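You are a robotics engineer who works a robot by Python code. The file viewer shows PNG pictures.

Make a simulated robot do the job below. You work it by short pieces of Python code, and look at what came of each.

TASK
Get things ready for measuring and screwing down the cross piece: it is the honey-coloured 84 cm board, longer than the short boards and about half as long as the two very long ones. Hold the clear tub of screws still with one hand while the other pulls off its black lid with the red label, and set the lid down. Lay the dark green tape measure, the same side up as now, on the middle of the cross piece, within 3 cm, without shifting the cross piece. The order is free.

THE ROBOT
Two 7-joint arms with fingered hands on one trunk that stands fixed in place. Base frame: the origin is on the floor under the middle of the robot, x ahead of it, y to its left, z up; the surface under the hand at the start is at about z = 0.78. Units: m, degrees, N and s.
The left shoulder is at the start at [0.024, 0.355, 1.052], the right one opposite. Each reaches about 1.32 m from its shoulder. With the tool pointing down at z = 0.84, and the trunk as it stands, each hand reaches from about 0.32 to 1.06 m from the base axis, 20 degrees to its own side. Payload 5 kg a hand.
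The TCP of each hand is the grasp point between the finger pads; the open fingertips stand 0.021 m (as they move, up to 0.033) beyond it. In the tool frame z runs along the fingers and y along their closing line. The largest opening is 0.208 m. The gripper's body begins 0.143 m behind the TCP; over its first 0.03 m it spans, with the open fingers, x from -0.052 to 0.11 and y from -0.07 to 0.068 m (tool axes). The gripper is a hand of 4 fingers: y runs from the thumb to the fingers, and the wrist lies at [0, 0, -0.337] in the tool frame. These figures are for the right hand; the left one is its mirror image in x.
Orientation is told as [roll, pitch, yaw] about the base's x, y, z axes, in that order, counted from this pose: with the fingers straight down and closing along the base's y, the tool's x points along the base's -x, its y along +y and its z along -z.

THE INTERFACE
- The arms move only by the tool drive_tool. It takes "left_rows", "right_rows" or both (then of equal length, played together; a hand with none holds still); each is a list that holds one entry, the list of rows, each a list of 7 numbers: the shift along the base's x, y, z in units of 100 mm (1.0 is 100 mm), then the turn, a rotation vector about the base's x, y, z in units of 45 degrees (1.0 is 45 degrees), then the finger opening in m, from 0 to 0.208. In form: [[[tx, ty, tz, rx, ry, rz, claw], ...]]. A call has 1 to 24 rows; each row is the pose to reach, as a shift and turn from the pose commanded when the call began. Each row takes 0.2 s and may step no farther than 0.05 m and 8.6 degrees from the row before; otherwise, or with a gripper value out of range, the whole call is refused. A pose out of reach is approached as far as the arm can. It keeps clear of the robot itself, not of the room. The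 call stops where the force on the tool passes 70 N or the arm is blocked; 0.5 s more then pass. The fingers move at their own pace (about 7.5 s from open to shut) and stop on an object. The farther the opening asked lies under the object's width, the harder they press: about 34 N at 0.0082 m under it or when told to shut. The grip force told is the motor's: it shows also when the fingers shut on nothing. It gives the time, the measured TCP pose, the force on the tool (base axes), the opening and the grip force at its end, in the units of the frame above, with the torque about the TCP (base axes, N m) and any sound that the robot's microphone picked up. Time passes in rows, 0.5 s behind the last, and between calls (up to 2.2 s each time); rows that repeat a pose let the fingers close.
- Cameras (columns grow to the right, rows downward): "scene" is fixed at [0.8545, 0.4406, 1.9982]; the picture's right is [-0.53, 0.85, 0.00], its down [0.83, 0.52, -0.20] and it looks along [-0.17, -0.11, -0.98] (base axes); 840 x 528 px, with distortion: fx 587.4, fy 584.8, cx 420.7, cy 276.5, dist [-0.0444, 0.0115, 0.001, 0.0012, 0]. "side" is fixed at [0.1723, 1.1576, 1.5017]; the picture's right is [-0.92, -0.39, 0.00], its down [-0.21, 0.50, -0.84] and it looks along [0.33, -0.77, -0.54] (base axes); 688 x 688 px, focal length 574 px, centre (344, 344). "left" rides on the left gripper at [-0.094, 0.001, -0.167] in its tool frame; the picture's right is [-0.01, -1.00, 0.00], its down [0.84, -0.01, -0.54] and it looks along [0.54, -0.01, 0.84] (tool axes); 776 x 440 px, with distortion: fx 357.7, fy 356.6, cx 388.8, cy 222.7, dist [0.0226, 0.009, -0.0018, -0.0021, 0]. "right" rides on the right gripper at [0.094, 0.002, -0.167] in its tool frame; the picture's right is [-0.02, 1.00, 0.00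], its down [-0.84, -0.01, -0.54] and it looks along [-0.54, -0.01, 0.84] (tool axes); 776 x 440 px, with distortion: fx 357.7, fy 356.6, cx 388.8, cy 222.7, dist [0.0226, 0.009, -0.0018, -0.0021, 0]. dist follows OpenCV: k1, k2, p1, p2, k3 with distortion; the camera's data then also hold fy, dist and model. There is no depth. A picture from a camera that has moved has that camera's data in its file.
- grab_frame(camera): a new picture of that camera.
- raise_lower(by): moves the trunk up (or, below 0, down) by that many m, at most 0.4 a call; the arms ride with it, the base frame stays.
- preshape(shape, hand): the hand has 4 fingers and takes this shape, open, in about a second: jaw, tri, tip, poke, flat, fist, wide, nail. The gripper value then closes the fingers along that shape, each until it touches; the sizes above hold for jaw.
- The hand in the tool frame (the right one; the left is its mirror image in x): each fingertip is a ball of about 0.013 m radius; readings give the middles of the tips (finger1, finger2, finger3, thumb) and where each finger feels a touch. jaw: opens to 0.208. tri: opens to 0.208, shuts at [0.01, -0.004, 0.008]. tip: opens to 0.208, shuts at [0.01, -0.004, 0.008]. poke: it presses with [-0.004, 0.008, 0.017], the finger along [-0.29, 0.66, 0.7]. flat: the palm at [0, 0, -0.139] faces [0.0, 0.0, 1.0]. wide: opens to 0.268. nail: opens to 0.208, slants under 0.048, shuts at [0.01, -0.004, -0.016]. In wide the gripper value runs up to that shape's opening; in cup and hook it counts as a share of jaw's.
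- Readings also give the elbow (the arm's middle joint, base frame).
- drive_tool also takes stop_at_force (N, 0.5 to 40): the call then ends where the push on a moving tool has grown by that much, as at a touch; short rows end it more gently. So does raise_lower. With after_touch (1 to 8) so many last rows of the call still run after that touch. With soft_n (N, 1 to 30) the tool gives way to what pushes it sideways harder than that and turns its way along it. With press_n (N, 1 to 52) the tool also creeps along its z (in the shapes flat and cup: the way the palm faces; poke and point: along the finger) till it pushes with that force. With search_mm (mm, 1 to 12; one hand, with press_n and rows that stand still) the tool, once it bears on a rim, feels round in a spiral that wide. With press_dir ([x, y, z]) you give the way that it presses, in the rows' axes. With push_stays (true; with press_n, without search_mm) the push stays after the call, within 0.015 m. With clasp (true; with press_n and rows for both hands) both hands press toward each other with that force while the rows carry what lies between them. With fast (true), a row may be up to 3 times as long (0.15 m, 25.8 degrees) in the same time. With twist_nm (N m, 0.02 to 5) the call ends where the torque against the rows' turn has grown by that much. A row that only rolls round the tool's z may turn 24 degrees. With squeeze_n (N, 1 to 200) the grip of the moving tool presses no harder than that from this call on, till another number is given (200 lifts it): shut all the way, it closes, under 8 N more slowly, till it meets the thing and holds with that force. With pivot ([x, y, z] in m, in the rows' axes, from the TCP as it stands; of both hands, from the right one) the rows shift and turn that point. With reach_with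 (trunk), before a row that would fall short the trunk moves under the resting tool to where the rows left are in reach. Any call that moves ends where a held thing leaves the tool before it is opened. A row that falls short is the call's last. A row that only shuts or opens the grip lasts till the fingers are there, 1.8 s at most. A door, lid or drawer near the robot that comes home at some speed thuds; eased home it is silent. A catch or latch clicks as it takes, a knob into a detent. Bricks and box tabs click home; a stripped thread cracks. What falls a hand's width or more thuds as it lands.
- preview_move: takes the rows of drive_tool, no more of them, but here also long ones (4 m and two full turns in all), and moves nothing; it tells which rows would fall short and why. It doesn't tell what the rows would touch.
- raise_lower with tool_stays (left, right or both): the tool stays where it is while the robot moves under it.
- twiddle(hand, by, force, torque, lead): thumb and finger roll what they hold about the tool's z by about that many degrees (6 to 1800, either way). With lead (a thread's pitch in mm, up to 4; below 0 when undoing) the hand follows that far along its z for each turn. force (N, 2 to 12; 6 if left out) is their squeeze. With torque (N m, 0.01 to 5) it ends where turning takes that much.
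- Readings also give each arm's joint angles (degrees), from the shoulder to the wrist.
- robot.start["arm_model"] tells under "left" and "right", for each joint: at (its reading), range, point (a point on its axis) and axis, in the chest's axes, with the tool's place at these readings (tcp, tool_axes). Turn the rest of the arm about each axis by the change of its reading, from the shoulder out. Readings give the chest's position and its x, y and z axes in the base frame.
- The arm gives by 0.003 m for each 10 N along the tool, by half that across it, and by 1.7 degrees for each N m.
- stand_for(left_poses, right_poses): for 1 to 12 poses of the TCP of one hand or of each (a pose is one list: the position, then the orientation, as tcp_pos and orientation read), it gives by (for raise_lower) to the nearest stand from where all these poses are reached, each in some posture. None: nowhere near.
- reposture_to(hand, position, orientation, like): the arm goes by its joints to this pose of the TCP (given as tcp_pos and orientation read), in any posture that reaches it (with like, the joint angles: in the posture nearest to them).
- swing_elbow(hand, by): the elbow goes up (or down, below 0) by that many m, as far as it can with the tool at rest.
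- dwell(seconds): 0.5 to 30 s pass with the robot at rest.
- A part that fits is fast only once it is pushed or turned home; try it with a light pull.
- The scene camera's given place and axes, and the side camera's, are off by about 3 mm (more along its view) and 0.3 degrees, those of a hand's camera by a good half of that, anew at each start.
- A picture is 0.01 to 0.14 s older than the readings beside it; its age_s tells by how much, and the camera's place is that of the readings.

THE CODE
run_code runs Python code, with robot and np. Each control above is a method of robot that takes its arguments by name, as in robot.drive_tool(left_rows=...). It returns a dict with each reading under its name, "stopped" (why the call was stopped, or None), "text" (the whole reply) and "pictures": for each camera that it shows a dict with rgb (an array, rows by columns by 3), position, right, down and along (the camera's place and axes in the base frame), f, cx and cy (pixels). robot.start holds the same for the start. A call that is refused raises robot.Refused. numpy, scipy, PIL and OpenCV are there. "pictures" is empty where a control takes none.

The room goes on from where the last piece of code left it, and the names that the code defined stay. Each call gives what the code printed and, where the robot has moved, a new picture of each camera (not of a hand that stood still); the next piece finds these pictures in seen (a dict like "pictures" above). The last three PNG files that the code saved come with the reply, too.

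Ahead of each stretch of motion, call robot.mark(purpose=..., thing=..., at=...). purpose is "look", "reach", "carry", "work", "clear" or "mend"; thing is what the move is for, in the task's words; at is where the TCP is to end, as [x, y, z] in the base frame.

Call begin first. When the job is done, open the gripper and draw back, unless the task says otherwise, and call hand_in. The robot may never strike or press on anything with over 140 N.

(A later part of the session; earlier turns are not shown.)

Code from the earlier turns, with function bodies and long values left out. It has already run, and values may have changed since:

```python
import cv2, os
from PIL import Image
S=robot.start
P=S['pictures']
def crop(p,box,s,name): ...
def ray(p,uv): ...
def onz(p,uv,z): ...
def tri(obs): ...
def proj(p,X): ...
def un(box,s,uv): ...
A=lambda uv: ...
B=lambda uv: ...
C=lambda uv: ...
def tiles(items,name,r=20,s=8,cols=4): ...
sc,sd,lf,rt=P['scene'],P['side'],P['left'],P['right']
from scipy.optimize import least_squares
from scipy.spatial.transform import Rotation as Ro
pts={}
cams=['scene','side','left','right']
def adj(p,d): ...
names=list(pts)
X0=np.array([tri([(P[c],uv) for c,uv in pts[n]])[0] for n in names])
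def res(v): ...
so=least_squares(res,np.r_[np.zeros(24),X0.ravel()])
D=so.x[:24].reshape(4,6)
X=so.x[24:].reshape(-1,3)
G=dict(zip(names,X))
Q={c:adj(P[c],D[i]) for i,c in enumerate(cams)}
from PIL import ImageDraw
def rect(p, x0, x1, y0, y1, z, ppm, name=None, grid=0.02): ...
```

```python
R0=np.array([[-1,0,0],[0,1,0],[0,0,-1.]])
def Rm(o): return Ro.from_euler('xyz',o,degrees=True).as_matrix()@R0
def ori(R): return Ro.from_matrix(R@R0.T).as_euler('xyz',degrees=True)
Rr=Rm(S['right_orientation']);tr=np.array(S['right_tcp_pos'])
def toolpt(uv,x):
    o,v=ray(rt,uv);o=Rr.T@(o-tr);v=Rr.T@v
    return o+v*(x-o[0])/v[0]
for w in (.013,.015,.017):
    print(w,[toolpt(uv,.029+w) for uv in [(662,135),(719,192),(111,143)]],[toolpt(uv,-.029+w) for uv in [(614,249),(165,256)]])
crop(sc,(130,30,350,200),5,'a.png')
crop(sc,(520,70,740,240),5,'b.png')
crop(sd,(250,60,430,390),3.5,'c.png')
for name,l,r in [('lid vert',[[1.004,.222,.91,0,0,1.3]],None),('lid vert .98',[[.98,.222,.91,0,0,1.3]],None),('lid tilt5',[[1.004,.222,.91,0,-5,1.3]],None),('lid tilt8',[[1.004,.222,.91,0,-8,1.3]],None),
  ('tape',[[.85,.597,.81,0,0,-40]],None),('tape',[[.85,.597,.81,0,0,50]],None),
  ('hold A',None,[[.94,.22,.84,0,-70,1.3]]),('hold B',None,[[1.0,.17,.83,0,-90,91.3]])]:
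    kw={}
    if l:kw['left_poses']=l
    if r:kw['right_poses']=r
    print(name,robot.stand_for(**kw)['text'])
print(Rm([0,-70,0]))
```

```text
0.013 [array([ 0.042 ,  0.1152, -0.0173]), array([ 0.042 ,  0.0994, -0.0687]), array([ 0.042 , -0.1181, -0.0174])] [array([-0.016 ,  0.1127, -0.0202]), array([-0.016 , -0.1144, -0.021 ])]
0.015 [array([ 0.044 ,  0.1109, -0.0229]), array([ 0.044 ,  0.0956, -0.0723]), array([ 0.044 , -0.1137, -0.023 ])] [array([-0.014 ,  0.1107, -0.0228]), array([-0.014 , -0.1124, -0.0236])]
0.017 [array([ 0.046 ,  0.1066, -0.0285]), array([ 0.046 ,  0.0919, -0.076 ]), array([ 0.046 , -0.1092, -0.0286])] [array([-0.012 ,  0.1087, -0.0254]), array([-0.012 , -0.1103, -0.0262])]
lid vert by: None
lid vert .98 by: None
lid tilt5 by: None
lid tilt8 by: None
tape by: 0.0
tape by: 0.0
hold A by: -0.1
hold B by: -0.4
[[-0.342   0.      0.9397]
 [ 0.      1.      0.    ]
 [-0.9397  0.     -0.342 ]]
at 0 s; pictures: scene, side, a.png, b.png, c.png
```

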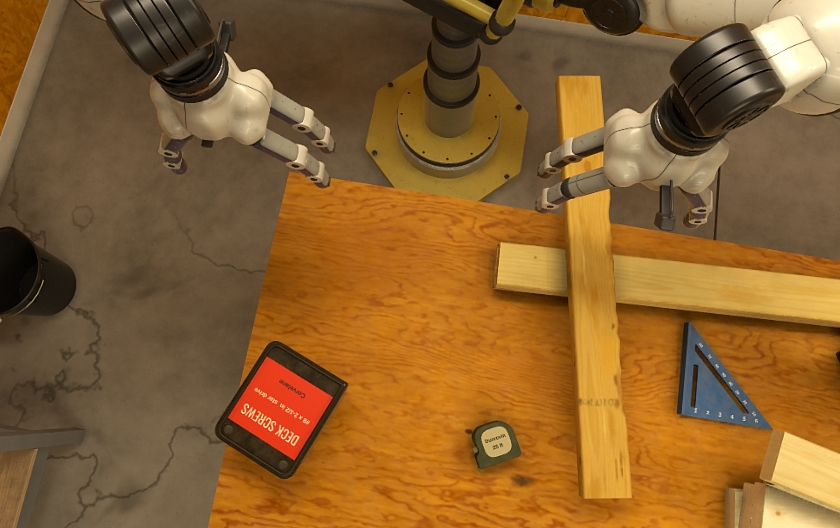

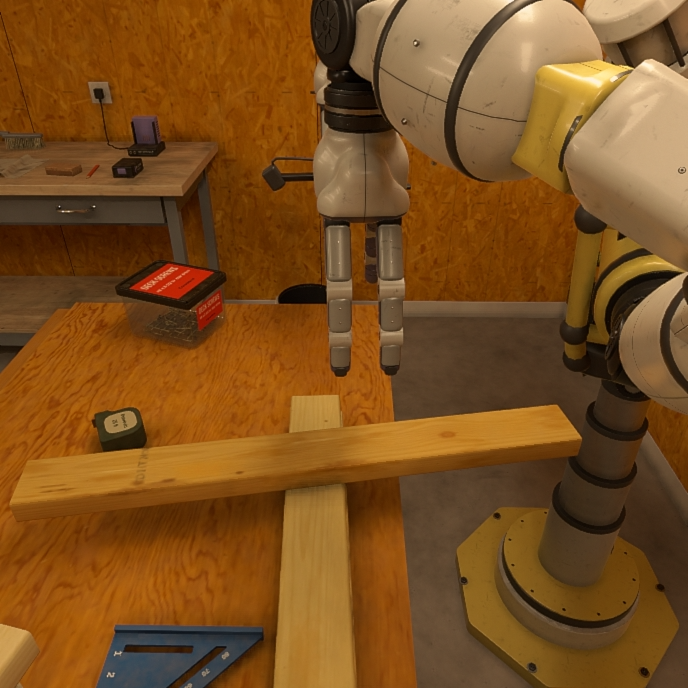

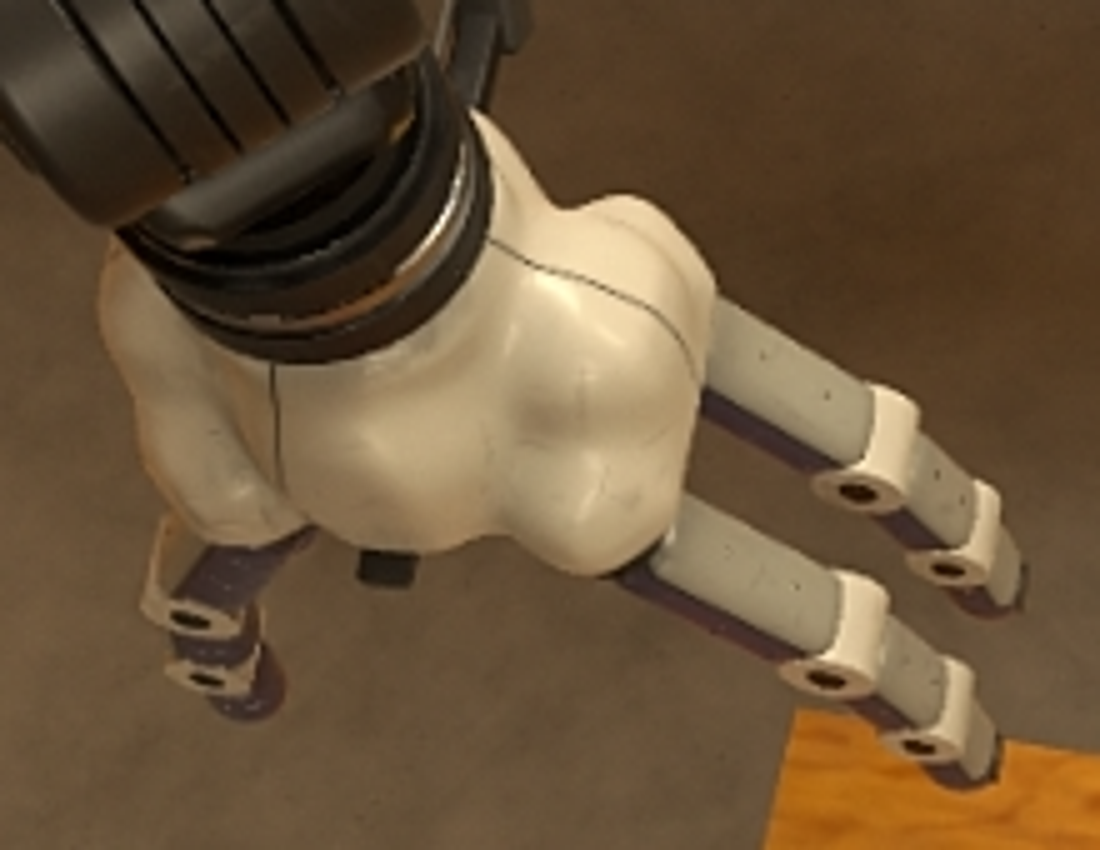

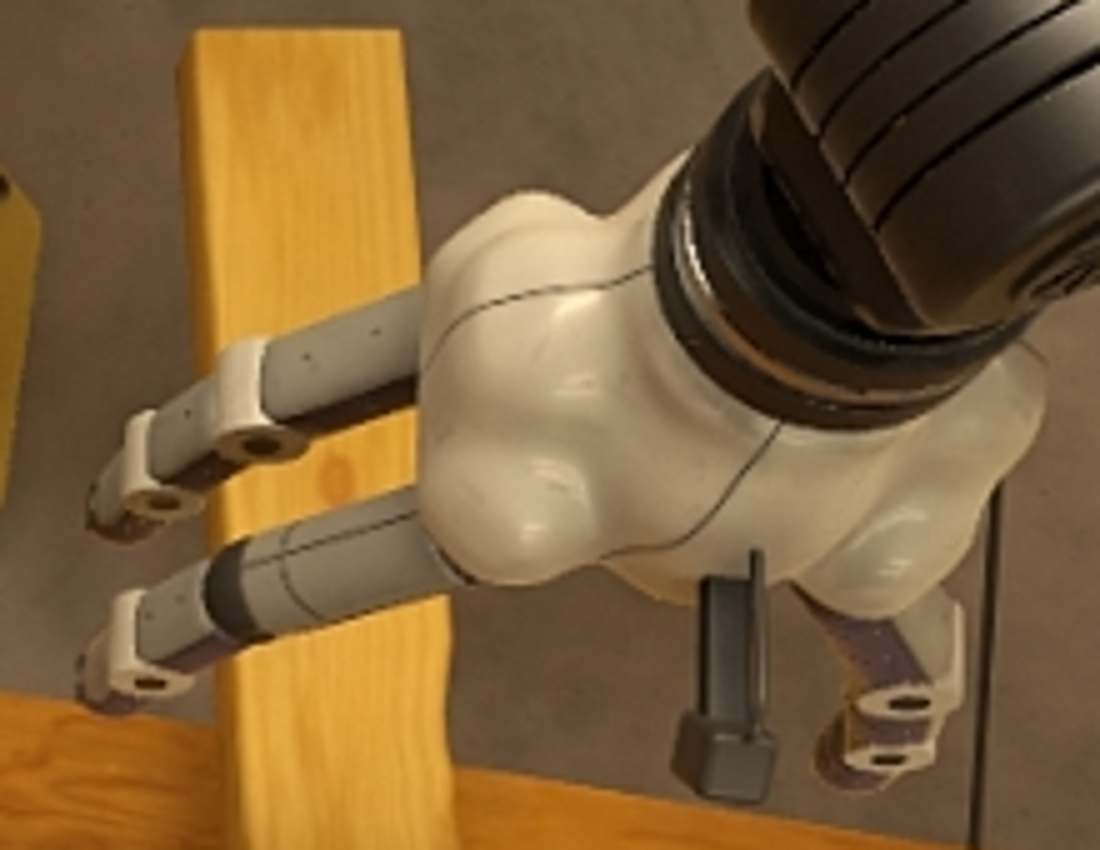

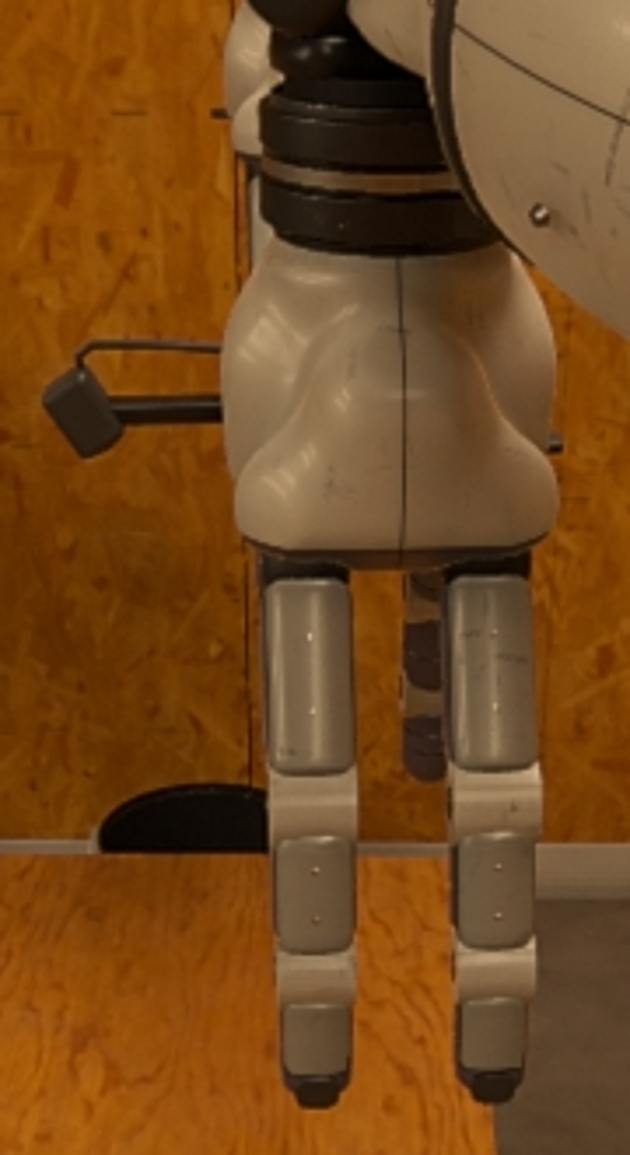

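```python
import time
t=time.time()
for x in (1.004,.98,.96):
  for tilt in (0,5,10,12,15,20,25,30,40):
    r=robot.stand_for(left_poses=[[x,.222,.91,0,-tilt,1.3]])
    print(x,tilt,r['by'],end=' | ')
  print()
for tilt in (50,55,60,65,70,75,80):
    print('A',tilt,robot.stand_for(right_poses=[[.94,.22,.84,0,-tilt,1.3]])['by'],robot.stand_for(right_poses=[[.94,.22,.84,0,tilt,181.3]])['by'])
print(time.time()-t)
AM=S['arm_model']
def fk(side,q,chest=None,full=False):
    m=AM[side];R=np.eye(3);t=np.zeros(3);P_=[]
    for i in range(7):
        p=np.array(m['point'][i]);a=np.array(m['axis'][i]);a=a/np.linalg.norm(a)
        P_.append(R@p+t)
        Ri=Ro.from_rotvec(a*np.radians(q[i]-m['at'][i])).as_matrix()
        t=R@(p-Ri@p)+t;R=R@Ri
    cp,cR=chest if chest else CH
    pos=cR@(R@np.array(m['tcp'])+t)+cp;Rt=cR@R@np.array(m['tool_axes']).T
    if full:return pos,Rt,np.array([cR@p+cp for p in P_])
    return pos,Rt
CH=(np.array(S['chest position']),np.array(S['chest axes']).T)
for s in('left','right'):print(fk(s,S[s+'_joint angles'],full=True))
```

```text
1.004 0 None | 1.004 5 None | 1.004 10 None | 1.004 12 0.1 | 1.004 15 0.1 | 1.004 20 0.1 | 1.004 25 0.1 | 1.004 30 0.1 | 1.004 40 0.0 | 
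0.98 0 None | 0.98 5 None | 0.98 10 0.1 | 0.98 12 0.1 | 0.98 15 0.1 | 0.98 20 0.1 | 0.98 25 0.1 | 0.98 30 0.1 | 0.98 40 0.0 | 
0.96 0 None | 0.96 5 0.1 | 0.96 10 0.1 | 0.96 12 0.1 | 0.96 15 0.1 | 0.96 20 0.1 | 0.96 25 0.1 | 0.96 30 0.0 | 0.96 40 0.0 | 
A 50 0.0 0.0
A 55 0.0 0.0
A 60 0.0 0.0
A 65 -0.1 -0.1
A 70 -0.1 -0.1
A 75 -0.2 -0.2
A 80 -0.2 -0.3
1.7446484565734863
(array([0.4211, 0.5295, 1.1221]), array([[-0.8992, -0.4376,  0.0023],
       [-0.4375,  0.8992, -0.0002],
       [-0.0019, -0.0011, -1.    ]]), array([[0.0245, 0.2695, 1.0521],
       [0.0245, 0.3562, 1.0521],
       [0.0156, 0.4825, 1.1378],
       [0.0271, 0.7684, 1.3541],
       [0.1606, 0.7084, 1.4053],
       [0.4203, 0.5296, 1.4592],
       [0.4204, 0.5295, 1.4042]]))
(array([0.6749, 0.001 , 1.1319]), array([[-0.8998, -0.4365, -0.0003],
       [-0.4365,  0.8997, -0.0005],
       [ 0.0005, -0.0002, -1.0001]]), array([[ 0.0245, -0.2677,  1.0521],
       [ 0.0245, -0.3544,  1.0521],
       [ 0.1543, -0.3762,  1.1298],
       [ 0.4608, -0.3903,  1.3156],
       [ 0.5485, -0.2774,  1.3757],
       [ 0.675 ,  0.0011,  1.469 ],
       [ 0.6749,  0.0011,  1.414 ]]))
at 0 s; pictures: scene, side
```

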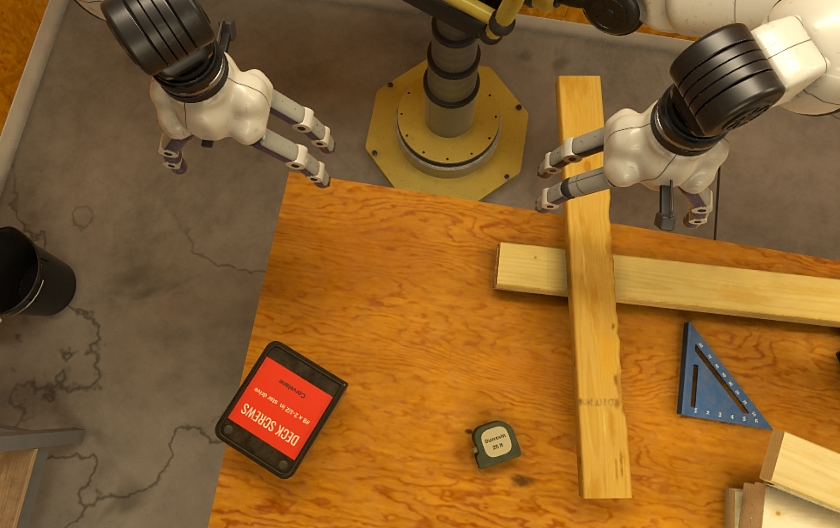

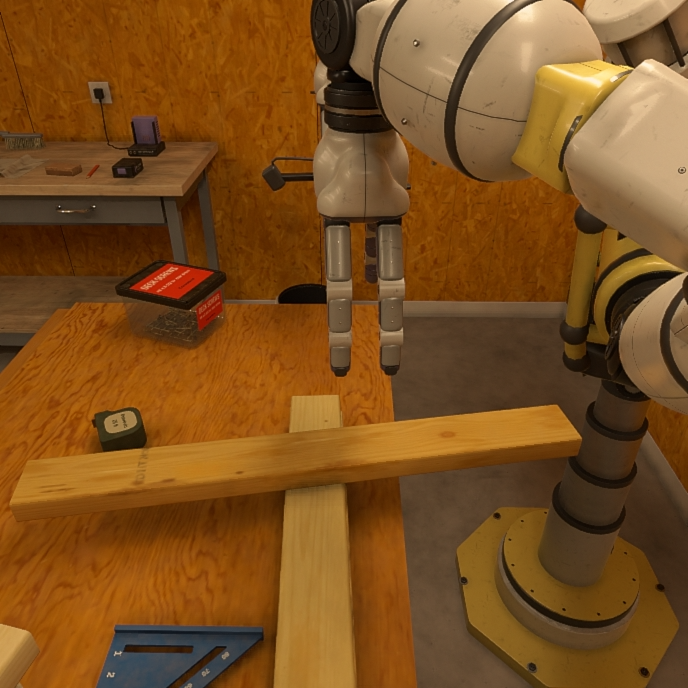

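```python
def chest(dz): return (CH[0]+[0,0,dz],CH[1])
def ik(side,pos,R,q0,dz=0,w=1e-3):
    lo,hi=np.array(AM[side]['range']).T
    q0=np.clip(q0,lo+1e-3,hi-1e-3)
    def f(q):
        p,Rt=fk(side,q,chest(dz))
        return np.r_[(p-pos)*10,Ro.from_matrix(Rt@R.T).as_rotvec()*3,np.radians(q-q0)*w]
    s=least_squares(f,q0,bounds=(lo,hi),x_scale=57.,max_nfev=60)
    return s.x,np.linalg.norm(s.fun[:6])
rng=np.random.default_rng(0)
def sols(side,pos,o,dz,n=14):
    lo,hi=np.array(AM[side]['range']).T;out=[]
    for i in range(n):
        q0=np.array(S[side+'_joint angles']) if i==0 else rng.uniform(lo,hi)
        q,e=ik(side,np.array(pos),Rm(o),q0,dz)
        if e<.01:
            el=fk(side,q,chest(dz),True)[2][3]
            print('  ',i,np.round(q),el.round(2),'margin',np.minimum(q-lo,hi-q).min().round())
for dz in (0,.08):
    print('dz',dz,'hold cam up');sols('right',[.945,.22,.83],[0,77,181.3],dz,10)
    print('lid');sols('left',[.995,.222,.912],[0,-8,1.3],dz,8)
def rowsto(side,poses,cur=None,claw=.208):
    cur=cur or S
    p0=np.array(cur[side+'_tcp_pos']);Rr=Rm(cur[side+'_orientation'])
    return [[list((np.array(p)-p0)*10)+list(np.degrees(Ro.from_matrix(Rm(o)@Rr.T).as_rotvec())/45)+[claw] for p,o in poses]]
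for tilt in (3,5,8,10):
    print(tilt,robot.preview_move(left_rows=rowsto('left',[([.9,.3,1.0],[0,-tilt,1.3]),([1.0,.222,.96],[0,-tilt,1.3]),([1.0,.222,.91],[0,-tilt,1.3])]))['text'])
print(robot.preview_move(right_rows=rowsto('right',[([.8,.22,.87],[0,-77,1.3]),([.945,.22,.83],[0,-77,1.3])]))['text'])
```

```text
dz 0 hold cam up
   0 [ 109.  -21. -133.   73. -142.   68.   36.] [ 0.48 -0.15  1.18] margin 2.0
   1 [ 54. -14. -60.  73. 152.  73. -25.] [ 0.42 -0.2   0.77] margin 9.0
   2 [  85.   -9. -100.   73.    8.  -79. -172.] [ 0.52 -0.24  0.99] margin 0.0
   6 [  85.   -9. -100.   73.    8.  -79. -172.] [ 0.52 -0.24  0.99] margin 0.0
   7 [  91.  -10. -108.   73. -164.   78.   15.] [ 0.52 -0.23  1.04] margin 0.0
   8 [  91.  -10. -108.   73. -164.   78.   15.] [ 0.52 -0.23  1.04] margin 0.0
   9 [  85.   -9. -100.   73.    8.  -79. -172.] [ 0.52 -0.24  0.99] margin 0.0
lid
   1 [ 87. -16.  25.  37. 150. 111. -90.] [0.52 0.23 1.05] margin 4.0
   2 [102.  10. -88.  37. -90.  94. -61.] [0.52 0.4  1.15] margin 21.0
   3 [102.  10. -86.  37. -92.  95. -61.] [0.52 0.4  1.15] margin 20.0
dz 0.08 hold cam up
   0 [ 101.  -22. -135.   69. -147.   69.   38.] [ 0.48 -0.14  1.19] margin 1.0
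   2 [  76.   -9.  -98.   69.   -1.  -77. -172.] [ 0.5  -0.24  1.  ] margin 0.0
   3 [ 61. -10. -78.  69. -19. -74. 172.] [ 0.46 -0.23  0.89] margin 0.0
   4 [ 39. -21. -46.  69. 134.  60. -32.] [ 0.33 -0.15  0.78] margin 2.0
   9 [ 58. -11. -73.  69. -23. -73. 168.] [ 0.44 -0.22  0.87] margin 4.0
lid
   3 [  87.    9.  -56.   43. -123.  101.  -62.] [0.53 0.4  1.11] margin 14.0
   6 [  85.    8.  -52.   43.   53. -103.  117.] [0.53 0.4  1.11] margin 12.0
3 left hand would fall short: row 1, 2, 3 (row 1: joint 1, 2 at its end (1 is at the shoulder); short by 0.09 m and 4.0 degrees; the last pose is in reach with the trunk moved by 0.05 m; with reach_with the robot looks for a place from which the rows are in reach)
left fingertips at the last pose, as now bent (base frame): [[1.026, 0.339, 0.903], [0.968, 0.338, 0.9], [0.973, 0.104, 0.9], [1.031, 0.106, 0.903]]
5 left hand would fall short: row 1, 2, 3 (row 1: joint 1, 2 at its end (1 is at the shoulder); short by 0.083 m and 3.0 degrees; another posture of the arm reaches the last pose; with reach_with the robot looks for a place from which the rows are in reach)
left fingertips at the last pose, as now bent (base frame): [[1.027, 0.339, 0.904], [0.969, 0.338, 0.899], [0.974, 0.104, 0.899], [1.031, 0.106, 0.904]]
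8 left hand would fall short: row 1, 2, 3 (row 1: joint 1, 2 at its end (1 is at the shoulder); short by 0.069 m and 3.0 degrees; another posture of the arm reaches the last pose; with reach_with the robot looks for a place from which the rows are in reach)
left fingertips at the last pose, as now bent (base frame): [[1.027, 0.339, 0.905], [0.969, 0.338, 0.897], [0.974, 0.104, 0.897], [1.032, 0.106, 0.905]]
10 left hand would fall short: row 1, 2, 3 (row 1: joint 1, 2 at its end (1 is at the shoulder); short by 0.057 m and 2.0 degrees; another posture of the arm reaches the last pose; with reach_with the robot looks for a place from which the rows are in reach)
left fingertips at the last pose, as now bent (base frame): [[1.027, 0.339, 0.906], [0.97, 0.338, 0.896], [0.975, 0.104, 0.896], [1.032, 0.106, 0.906]]
right hand would fall short: row 1, 2 (row 1: joint 5, 7 at its end (1 is at the shoulder); short by 0.05 m and 12.0 degrees; another posture of the arm reaches the last pose; with reach_with the robot looks for a place from which the rows are in reach)
right fingertips at the last pose, as now bent (base frame): [[0.945, 0.335, 0.8], [0.958, 0.335, 0.856], [0.963, 0.104, 0.856], [0.949, 0.102, 0.8]]
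at 0 s; pictures: scene, side
```

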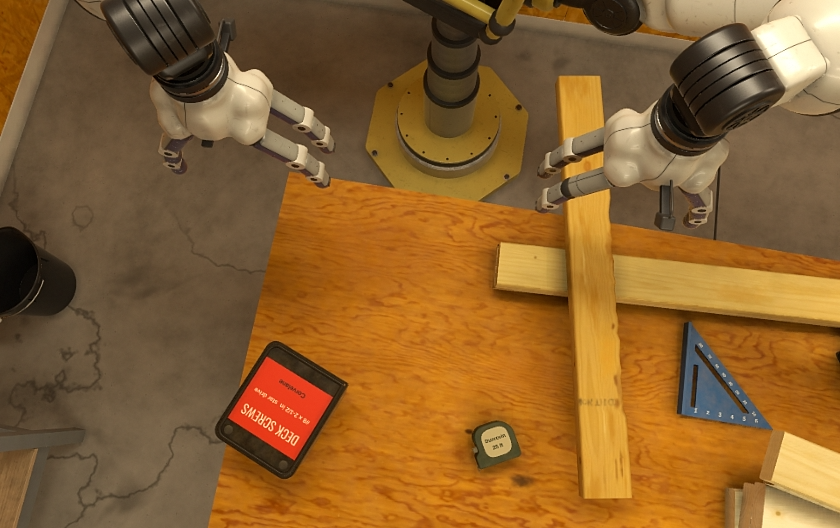

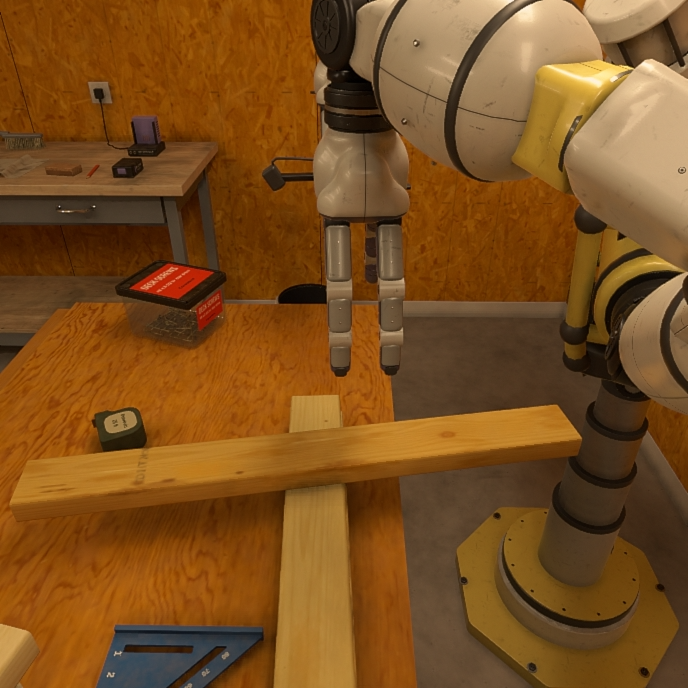

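```python
from scipy.special import comb
def bez(ctrl,s):
    c=np.array(ctrl,float);n=len(c)-1
    return sum(comb(n,i)*(1-s)**(n-i)*s**i*c[i] for i in range(n+1))
def ease(n,a=.25):
    t=(np.arange(n)+.5)/n;v=np.minimum(1,np.minimum(t/a,(1-t)/a));v=np.sin(v*np.pi/2);s=np.cumsum(v);return s/s[-1]
def path(p0,Ra,ctrl,Rb,n,rot_end=1.0):
    ss=np.linspace(0,1,400);pp=np.array([bez([p0]+list(ctrl),s) for s in ss])
    L=np.r_[0,np.cumsum(np.linalg.norm(np.diff(pp,axis=0),axis=1))]
    rv=Ro.from_matrix(Rb@Ra.T).as_rotvec()
    m=max(1,int(round(n*rot_end)));er=np.r_[ease(m),np.ones(n-m)]
    out=[]
    for e,r in zip(ease(n),er):
        s=np.interp(e*L[-1],L,ss) if L[-1]>1e-9 else 1
        out.append((bez([p0]+list(ctrl),s),Ro.from_rotvec(rv*r).as_matrix()@Ra))
    return out
def mkrows(p0,Ra,poses,claw):
    cl=np.broadcast_to(claw,(len(poses),))
    rows=[[float(v) for v in list((p-p0)*10)+list(np.degrees(Ro.from_matrix(R@Ra.T).as_rotvec())/45)+[c]] for (p,R),c in zip(poses,cl)]
    al=[(p0,Ra)]+list(poses)
    ds=max(np.linalg.norm(a[0]-b[0]) for a,b in zip(al,al[1:]));dr=max(np.degrees(Ro.from_matrix(a[1]@b[1].T).magnitude()) for a,b in zip(al,al[1:]))
    print('rows',len(rows),'max step',round(ds,4),round(dr,2))
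    return [rows]
def pose(r,side): return np.array(r[side+'_tcp_pos']),Rm(r[side+'_orientation'])
def show(r): print(r['text'])
u=np.array([.769,-.639]);nn=np.array([.639,.769])
tc=u*.2715+nn*1.001;print(tc)
p0,Ra=pose(S,'left')
Rt=Rm([0,0,-39.7])
pa=path(p0,Ra,[[.65,.56,1.12],[tc[0],tc[1],1.06],[tc[0],tc[1],.89]],Rt,20,.85)
rows1=mkrows(p0,Ra,pa,.112)
print(robot.preview_move(left_rows=rows1)['text'])
print(robot.preview_move(left_rows=mkrows(p0,Ra,pa+[(np.r_[tc,.85],Rt),(np.r_[tc,.82],Rt)],.112))['text'])
q=np.array(S['left_joint angles'])
for p,R in pa[1::3]+[(np.r_[tc,.82],Rt),(np.array([.7,.59,1.]),Rt),(np.array([.472,.585,.935]),Rm([0,0,-58]))]:
    q,e=ik('left',p,R,q);print(p,q.round(),round(e,4),fk('left',q,None,True)[2][3])
for dz in (.1,.15,.19):
    print('dz',dz)
    for q0 in ([101,-22,-135,69,-147,69,38],[85,-15,-120,69,-157,74,25],[76,-10,-108,69,-164,78,15]):
        q,e=ik('right',np.array([.945,.22,.83]),Rm([0,77,181.3]),np.array(q0,float),dz);print(q.round(),round(e,4),fk('right',q,chest(dz),True)[2][3])
    q,e=ik('left',np.array([.995,.222,.915]),Rm([0,-5,1.3]),np.array([102,10,-100,37,-80,94,-61.]),dz);print('L',q.round(),round(e,4),fk('left',q,chest(dz),True)[2][3])
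```

```text
[0.8484 0.5963]
rows 20 max step 0.0332 4.72
every row is in reach
left fingertips at the last pose, as now bent (base frame): [[0.945, 0.667, 0.881], [0.9, 0.705, 0.881], [0.751, 0.525, 0.881], [0.795, 0.488, 0.881]]
rows 22 max step 0.04 4.72
every row is in reach
left fingertips at the last pose, as now bent (base frame): [[0.945, 0.667, 0.811], [0.9, 0.705, 0.811], [0.751, 0.525, 0.811], [0.795, 0.488, 0.811]]
[0.4411 0.5313 1.1219] [  4. 125.  26. 112. -46.  99. -34.] 0.0 [0.0425 0.7637 1.3599]
[0.526  0.5435 1.1167] [ -8. 128.  30. 103. -49.  97. -51.] 0.0 [0.1063 0.7442 1.3745]
[0.6233 0.5584 1.1012] [-20. 133.  34.  91. -51.  95. -71.] 0.0 [0.183  0.717  1.3774]
[0.7169 0.5736 1.0707] [-32. 137.  38.  78. -52.  93. -91.] 0.0 [0.261  0.6867 1.3619]
[0.7983 0.5874 1.0159] [ -43.  141.   41.   66.  -53.   91. -110.] 0.0 [0.3324 0.658  1.3264]
[0.8437 0.5954 0.9334] [ -51.  143.   40.   61.  -53.   85. -120.] 0.0 [0.3746 0.6443 1.2879]
[0.8484 0.5963 0.89  ] [ -53.  143.   39.   63.  -53.   82. -120.] 0.0 [0.3815 0.6476 1.273 ]
[0.8484 0.5963 0.82  ] [ -56.  142.   37.   66.  -53.   76. -119.] 0.0 [0.3896 0.6523 1.2525]
[0.7  0.59 1.  ] [ -32.  133.   35.   86.  -55.   87. -110.] 0.0 [0.2453 0.7165 1.3394]
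[0.472 0.585 0.935] [  -5.  108.   23.  121.  -66.   95. -111.] 0.0 [0.0762 0.8365 1.2187]
dz 0.1
[  99.  -22. -136.   68. -148.   69.   38.] 0.0 [ 0.4855 -0.1379  1.1934]
[  91.  -15. -122.   68. -161.   74.   27.] 0.0 [ 0.5072 -0.1883  1.1294]
[  88.  -14. -119.   68. -164.   74.   25.] 0.0 [ 0.5093 -0.1976  1.1129]
L [100.   9. -99.  36. -81.  88. -62.] 0.0 [0.5288 0.3979 1.2237]
dz 0.15
[  94.  -23. -138.   64. -151.   69.   39.] 0.0 [ 0.4851 -0.1332  1.1988]
[  87.  -17. -125.   64. -163.   72.   30.] 0.0 [ 0.5    -0.1751  1.1483]
[  86.  -17. -124.   64. -164.   73.   29.] 0.0 [ 0.5008 -0.1797  1.1412]
L [  97.   10. -100.   38.  -82.   85.  -61.] 0.0 [0.531  0.4052 1.2496]
dz 0.19
[  89.  -23. -138.   60. -155.   69.   39.] 0.0 [ 0.483  -0.1333  1.1977]
[  84.  -19. -128.   60. -164.   71.   32.] 0.0 [ 0.4919 -0.1646  1.1605]
[  84.  -19. -128.   60. -164.   71.   32.] 0.0 [ 0.4919 -0.1646  1.1605]
L [  95.   10. -101.   38.  -82.   83.  -61.] 0.0 [0.5323 0.4073 1.2695]
at 0 s; pictures: scene, side
```

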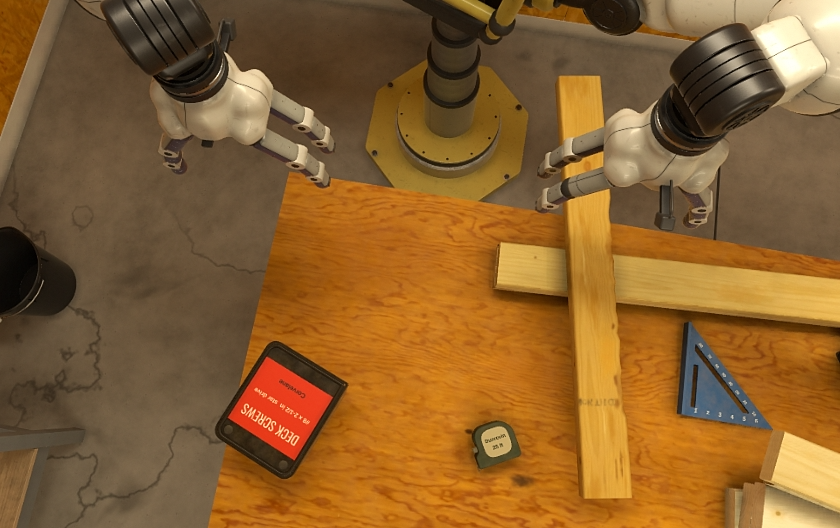

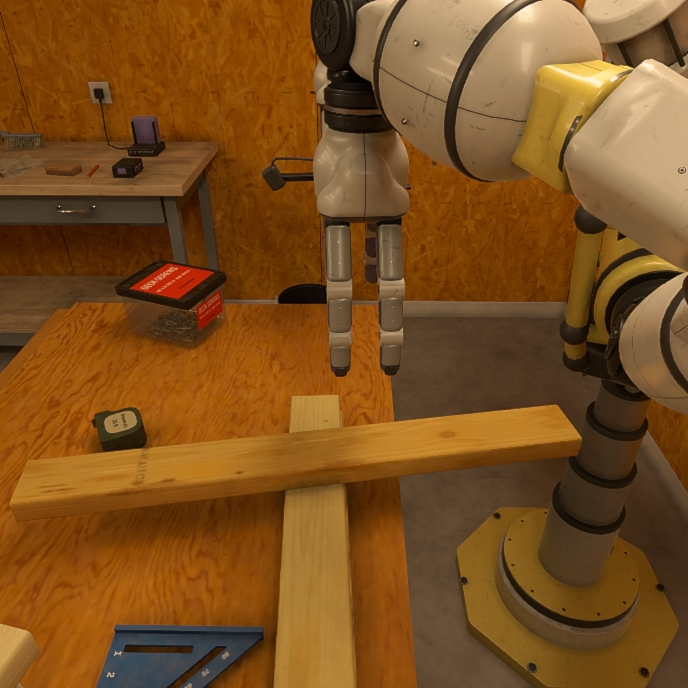

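```python
robot.mark(purpose='reach',thing='dark green tape measure',at=[float(tc[0]),float(tc[1]),.823])
r=robot.drive_tool(left_rows=rows1);show(r)
```

```text
time: 4.3
left_tcp_pos: [0.8476, 0.5977, 0.8897]
left_orientation: [0.0, 0.1, -39.8]
left_ft_force: [0.1, -1.0, 0.1]
left_moment: [0.0, -0.05, 0.02]
left_gripper_width: 0.113
left_finger_force: 0.0
left_shape: jaw
left_fingertips: [[-0.0282, 0.068, 0.0091], [0.0289, 0.0678, 0.009], [0.0292, -0.0684, 0.0084], [-0.0289, -0.0697, 0.0089]]
left_joint angles: [-54.4, 141.6, 42.2, 62.5, -55.1, 82.8, -119.4]
left_elbow: [0.3819, 0.6529, 1.2669]
right_tcp_pos: [0.6747, 0.0004, 1.1319]
right_orientation: [0.0, 0.0, 25.9]
right_ft_force: [-0.1, -0.1, -1.1]
right_moment: [0.04, -0.01, 0.01]
right_gripper_width: 0.208
right_finger_force: 0.1
right_shape: jaw
right_fingertips: [[0.0293, 0.1155, 0.0087], [-0.029, 0.1165, 0.0085], [-0.0286, -0.1162, 0.0093], [0.0291, -0.1166, 0.0082]]
right_joint angles: [121.9, 8.2, -87.1, 68.9, -63.1, 107.0, 129.7]
right_elbow: [0.4594, -0.3906, 1.316]
left joints allow a turn about the tool's z of: [50.0, -290.0]
trunk travel left (down, up): [-0.43, 0.191]
chest position: [0.0045, 0.0008, 1.0524]
chest axes: [[0.9999, 0.0, -0.017], [0.0, 1.0, 0.0001], [0.017, -0.0001, 0.9999]]
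at 4 s; pictures: scene, left, side
```

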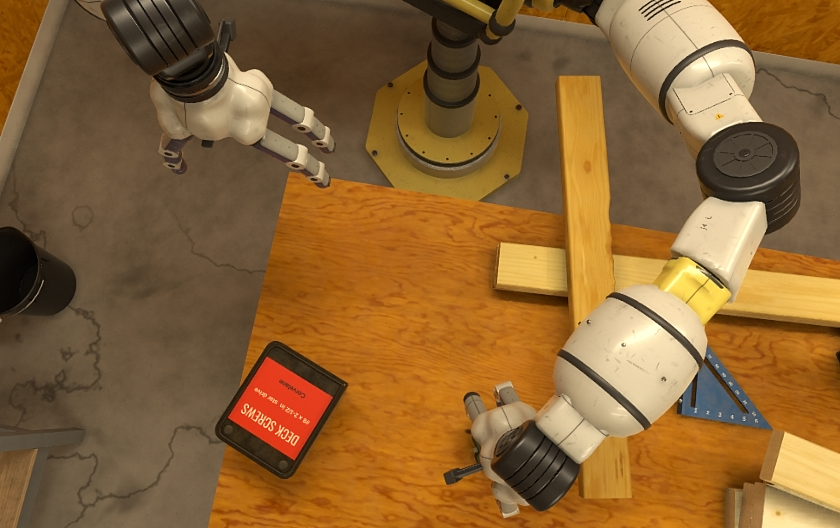

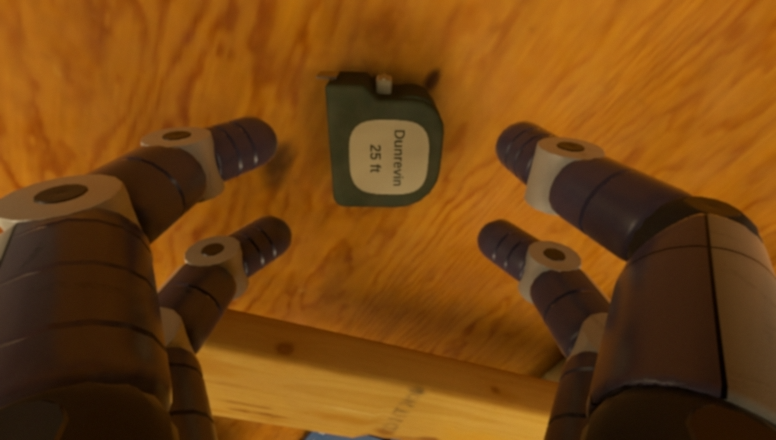

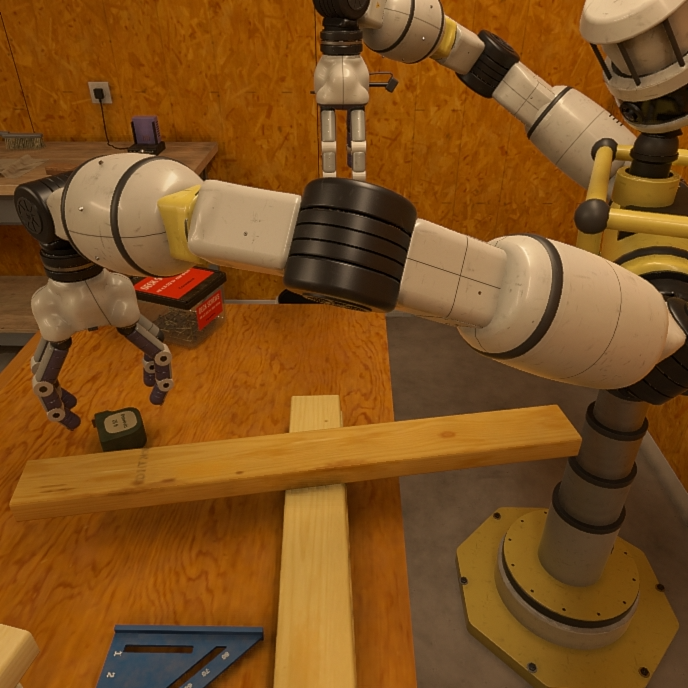

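```python
l1=seen['left']
rect(l1,.77,.93,.52,.68,.827,5000,'a.png')
crop(l1,(300,50,470,220),5,'b.png')
def labelmask(p,box):
    im=p['rgb'].astype(int);m=((im[...,2]>70)&(im[...,0]>130)).astype(np.uint8)
    mm=np.zeros_like(m);mm[box[1]:box[3],box[0]:box[2]]=m[box[1]:box[3],box[0]:box[2]]
    c=max(cv2.findContours(mm,cv2.RETR_EXTERNAL,cv2.CHAIN_APPROX_NONE)[0],key=cv2.contourArea)[:,0]
    return c
c=labelmask(l1,(340,110,436,200))
w=np.array([onz(l1,uv,.827) for uv in c.astype(float)]);M=cv2.moments((w[:,:2]*1000).astype(np.float32));cc=np.array([M['m10'],M['m01']])/M['m00']/1000
uvc=proj(l1,np.r_[cc,.827])[0];print(cc,uvc)
print(tri([(l1,uvc),(Q['scene'],pts['tape'][0][1]),(Q['side'],pts['tape'][1][1])]))
print('table knot',tri([(l1,(433,77)),(Q['scene'],un((455,405),10,(138,263)))]))
tl,Rl=pose(r,'left')
def toolpt2(p,t,R,uv,x):
    o,v=ray(p,uv);o=R.T@(o-t);v=R.T@v
    return o+v*(x-o[0])/v[0]
print([toolpt2(l1,tl,Rl,uv,-.044) for uv in [(177,135),(60,193),(571,147)]])
```

```text
[0.837  0.6087] [386.7222 178.8261]
(array([0.8428, 0.6007, 0.8338]), [0.0062, 0.0067, 0.0023])
table knot (array([0.8583, 0.5463, 0.7667]), [0.0001, 0.0001])
[array([-0.044 ,  0.0868, -0.0231]), array([-0.044 ,  0.094 , -0.0739]), array([-0.044 , -0.0707, -0.0306])]
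at 4 s; pictures: a.png, b.png
```

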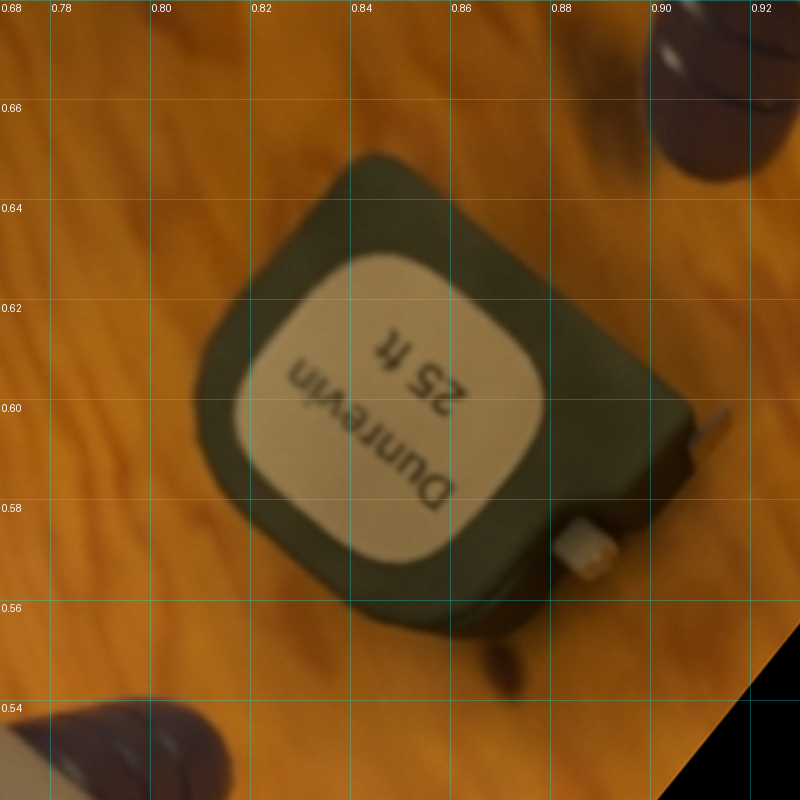

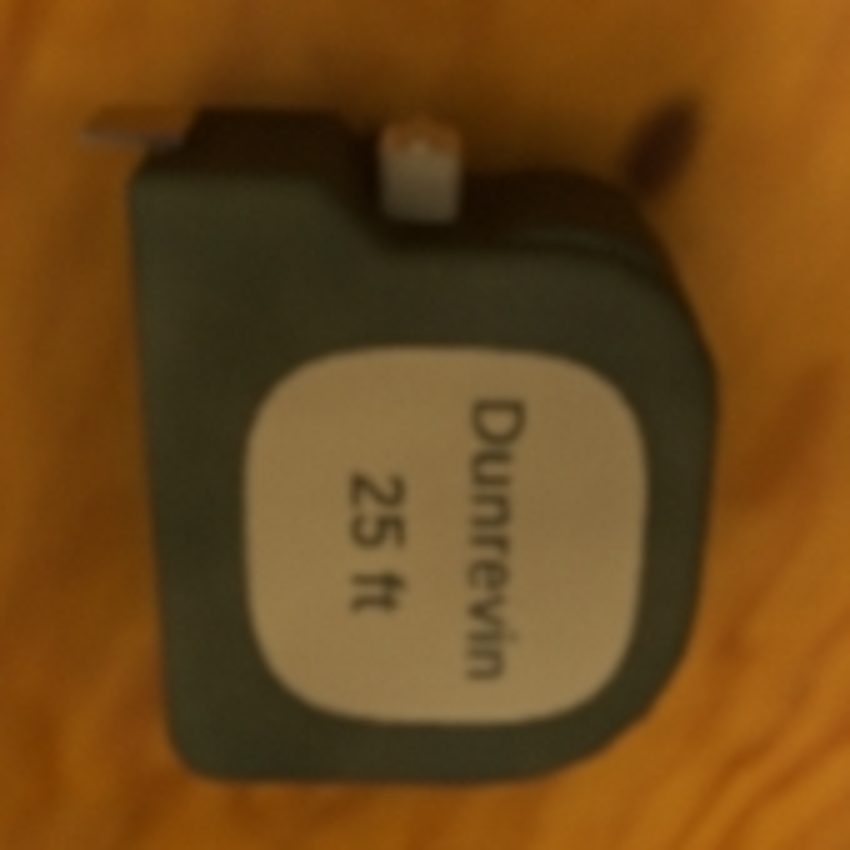

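```python
cmdL=(np.r_[tc,.89],Rt)
g=np.array([.849,.5963,.812])
pa=path(*cmdL,[g],Rt,7)
r=robot.drive_tool(left_rows=mkrows(*cmdL,pa+[pa[-1]],[.11,.106,.102,.098,.095,.092,.09,.05]),squeeze_n=20);show(r)
cmdL=(g,Rt)
```

```text
rows 8 max step 0.0134 0.0
time: 7.2
left_tcp_pos: [0.8499, 0.5983, 0.8107]
left_orientation: [0.0, -0.1, -39.8]
left_ft_force: [1.2, 1.6, 0.9]
left_moment: [-0.05, -0.04, -0.01]
left_gripper_width: 0.0672
left_finger_force: 20.0
left_shape: jaw
left_fingertips: [[-0.029, 0.0473, 0.0079], [0.0286, 0.0467, 0.0079], [0.0291, -0.0432, 0.0076], [-0.0294, -0.0462, 0.0081]]
left_touch: [[-0.03, 0.0371, 0.008], [0.0284, 0.0372, 0.0079], [0.0252, -0.0341, 0.0064], [-0.0256, -0.0368, 0.0089]]
left_joint angles: [-58.0, 140.5, 40.5, 65.7, -55.9, 76.2, -118.2]
left_elbow: [0.3917, 0.6628, 1.2367]
right_tcp_pos: [0.6747, 0.0005, 1.1319]
right_orientation: [0.0, 0.0, 25.9]
right_ft_force: [0.1, -0.1, 0.6]
right_moment: [-0.01, -0.05, 0.0]
right_gripper_width: 0.208
right_finger_force: 0.1
right_shape: jaw
right_fingertips: [[0.0293, 0.1155, 0.0087], [-0.029, 0.1165, 0.0085], [-0.0286, -0.1162, 0.0093], [0.0291, -0.1166, 0.0082]]
right_joint angles: [121.9, 8.2, -87.1, 68.9, -63.1, 107.1, 129.7]
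right_elbow: [0.4594, -0.3906, 1.316]
left joints allow a turn about the tool's z of: [50.0, -290.0]
trunk travel left (down, up): [-0.43, 0.191]
chest position: [0.0046, 0.001, 1.0523]
chest axes: [[0.9999, 0.0001, -0.0171], [-0.0001, 1.0, -0.0001], [0.0171, 0.0001, 0.9999]]
at 7 s; pictures: scene, left, side
```

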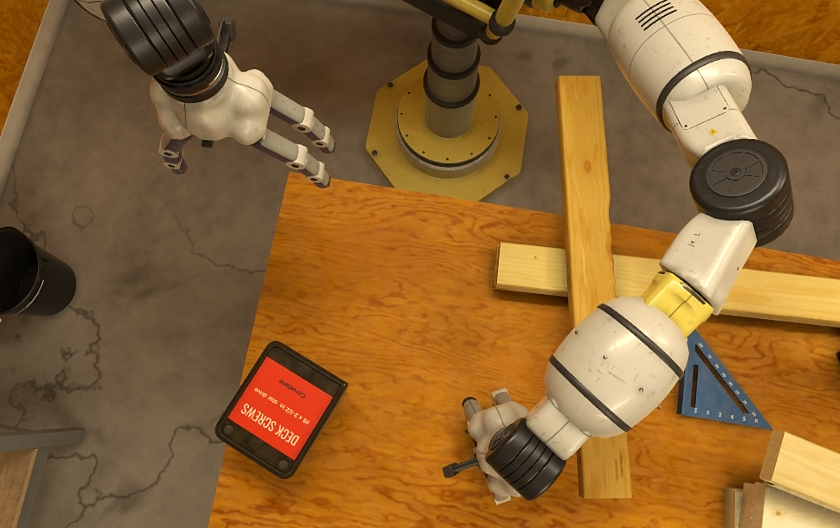

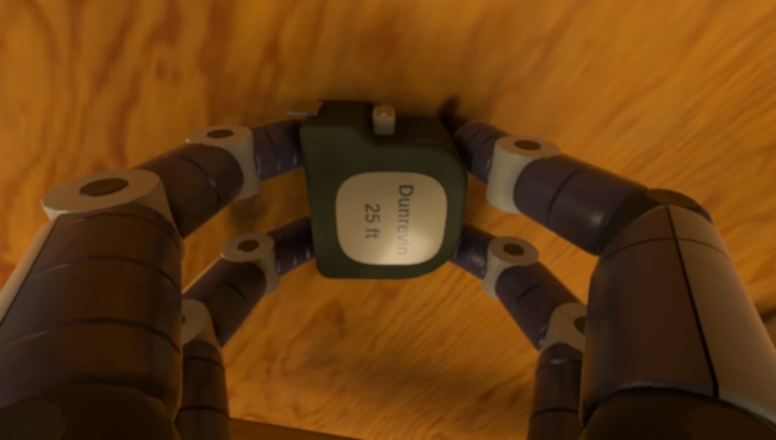

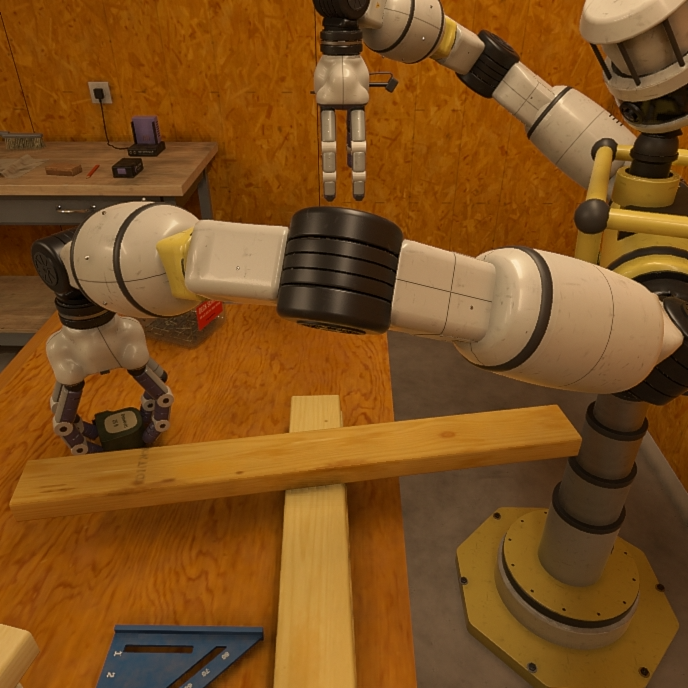

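```python
mid=np.mean([G['c%d'%i] for i in range(4)],0)
Rp=Rm([0,0,-57.8])
hov=np.array([mid[0]-.001,mid[1],.945])
pa=path(*cmdL,[[.849,.596,.99],[.82,.595,1.02],[.48,.585,1.02],hov],Rp,22)
bn=np.array([.532,-.847])
print([(round(float((p[:2]-G['c3'][:2])@bn),3),round(p[2]-.034-.893,3)) for p,_ in pa])
rows=mkrows(*cmdL,pa,.05)
pv=robot.preview_move(left_rows=rows)['text'];print(pv)
if 'every row' in pv:
    robot.mark(purpose='carry',thing='dark green tape measure',at=[float(hov[0]),float(hov[1]),.925])
    r=robot.drive_tool(left_rows=rows);show(r);cmdL=(hov,Rp)
```

```text
[(0.148, np.float64(-0.111)), (0.148, np.float64(-0.099)), (0.147, np.float64(-0.08)), (0.147, np.float64(-0.056)), (0.144, np.float64(-0.028)), (0.14, np.float64(-0.001)), (0.132, np.float64(0.023)), (0.121, np.float64(0.042)), (0.108, np.float64(0.055)), (0.094, np.float64(0.064)), (0.079, np.float64(0.069)), (0.065, np.float64(0.072)), (0.05, np.float64(0.073)), (0.036, np.float64(0.073)), (0.021, np.float64(0.071)), (0.006, np.float64(0.067)), (-0.008, np.float64(0.062)), (-0.021, np.float64(0.054)), (-0.033, np.float64(0.044)), (-0.04, np.float64(0.032)), (-0.043, np.float64(0.022)), (-0.044, np.float64(0.018))]
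rows 22 max step 0.0289 1.0
every row is in reach
left fingertips at the last pose, as now bent (base frame): [[0.525, 0.585, 0.936], [0.495, 0.634, 0.936], [0.418, 0.586, 0.937], [0.447, 0.535, 0.936]]
time: 11.9
left_tcp_pos: [0.4718, 0.5859, 0.9446]
left_orientation: [0.0, 0.0, -57.7]
left_ft_force: [0.1, -0.4, -4.7]
left_moment: [0.0, 0.1, 0.01]
left_gripper_width: 0.0671
left_finger_force: 20.0
left_shape: jaw
left_fingertips: [[-0.029, 0.0473, 0.0079], [0.0294, 0.0459, 0.0077], [0.0291, -0.0432, 0.0076], [-0.0294, -0.0462, 0.0081]]
left_touch: [[-0.0299, 0.0377, 0.0077], [0.0289, 0.0365, 0.0085], [0.0249, -0.0346, 0.0072], [-0.026, -0.0367, 0.0075]]
left_joint angles: [-12.5, 104.2, 34.5, 120.3, -67.4, 100.0, -109.5]
left_elbow: [0.0881, 0.8445, 1.1872]
right_tcp_pos: [0.6748, 0.0006, 1.1319]
right_orientation: [0.0, 0.0, 25.9]
right_ft_force: [0.1, 0.2, -0.2]
right_moment: [-0.03, 0.01, 0.02]
right_gripper_width: 0.208
right_finger_force: 0.2
right_shape: jaw
right_fingertips: [[0.0293, 0.1155, 0.0087], [-0.029, 0.1165, 0.0085], [-0.0286, -0.1162, 0.0093], [0.0291, -0.1166, 0.0082]]
right_joint angles: [121.9, 8.2, -87.1, 68.9, -63.1, 107.0, 129.7]
right_elbow: [0.4594, -0.3906, 1.316]
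left joints allow a turn about the tool's z of: [60.0, -310.0]
trunk travel left (down, up): [-0.43, 0.191]
chest position: [0.0047, 0.0011, 1.0524]
chest axes: [[0.9999, -0.0001, -0.0172], [0.0001, 1.0, -0.0002], [0.0172, 0.0002, 0.9999]]
at 12 s; pictures: scene, left, side
```

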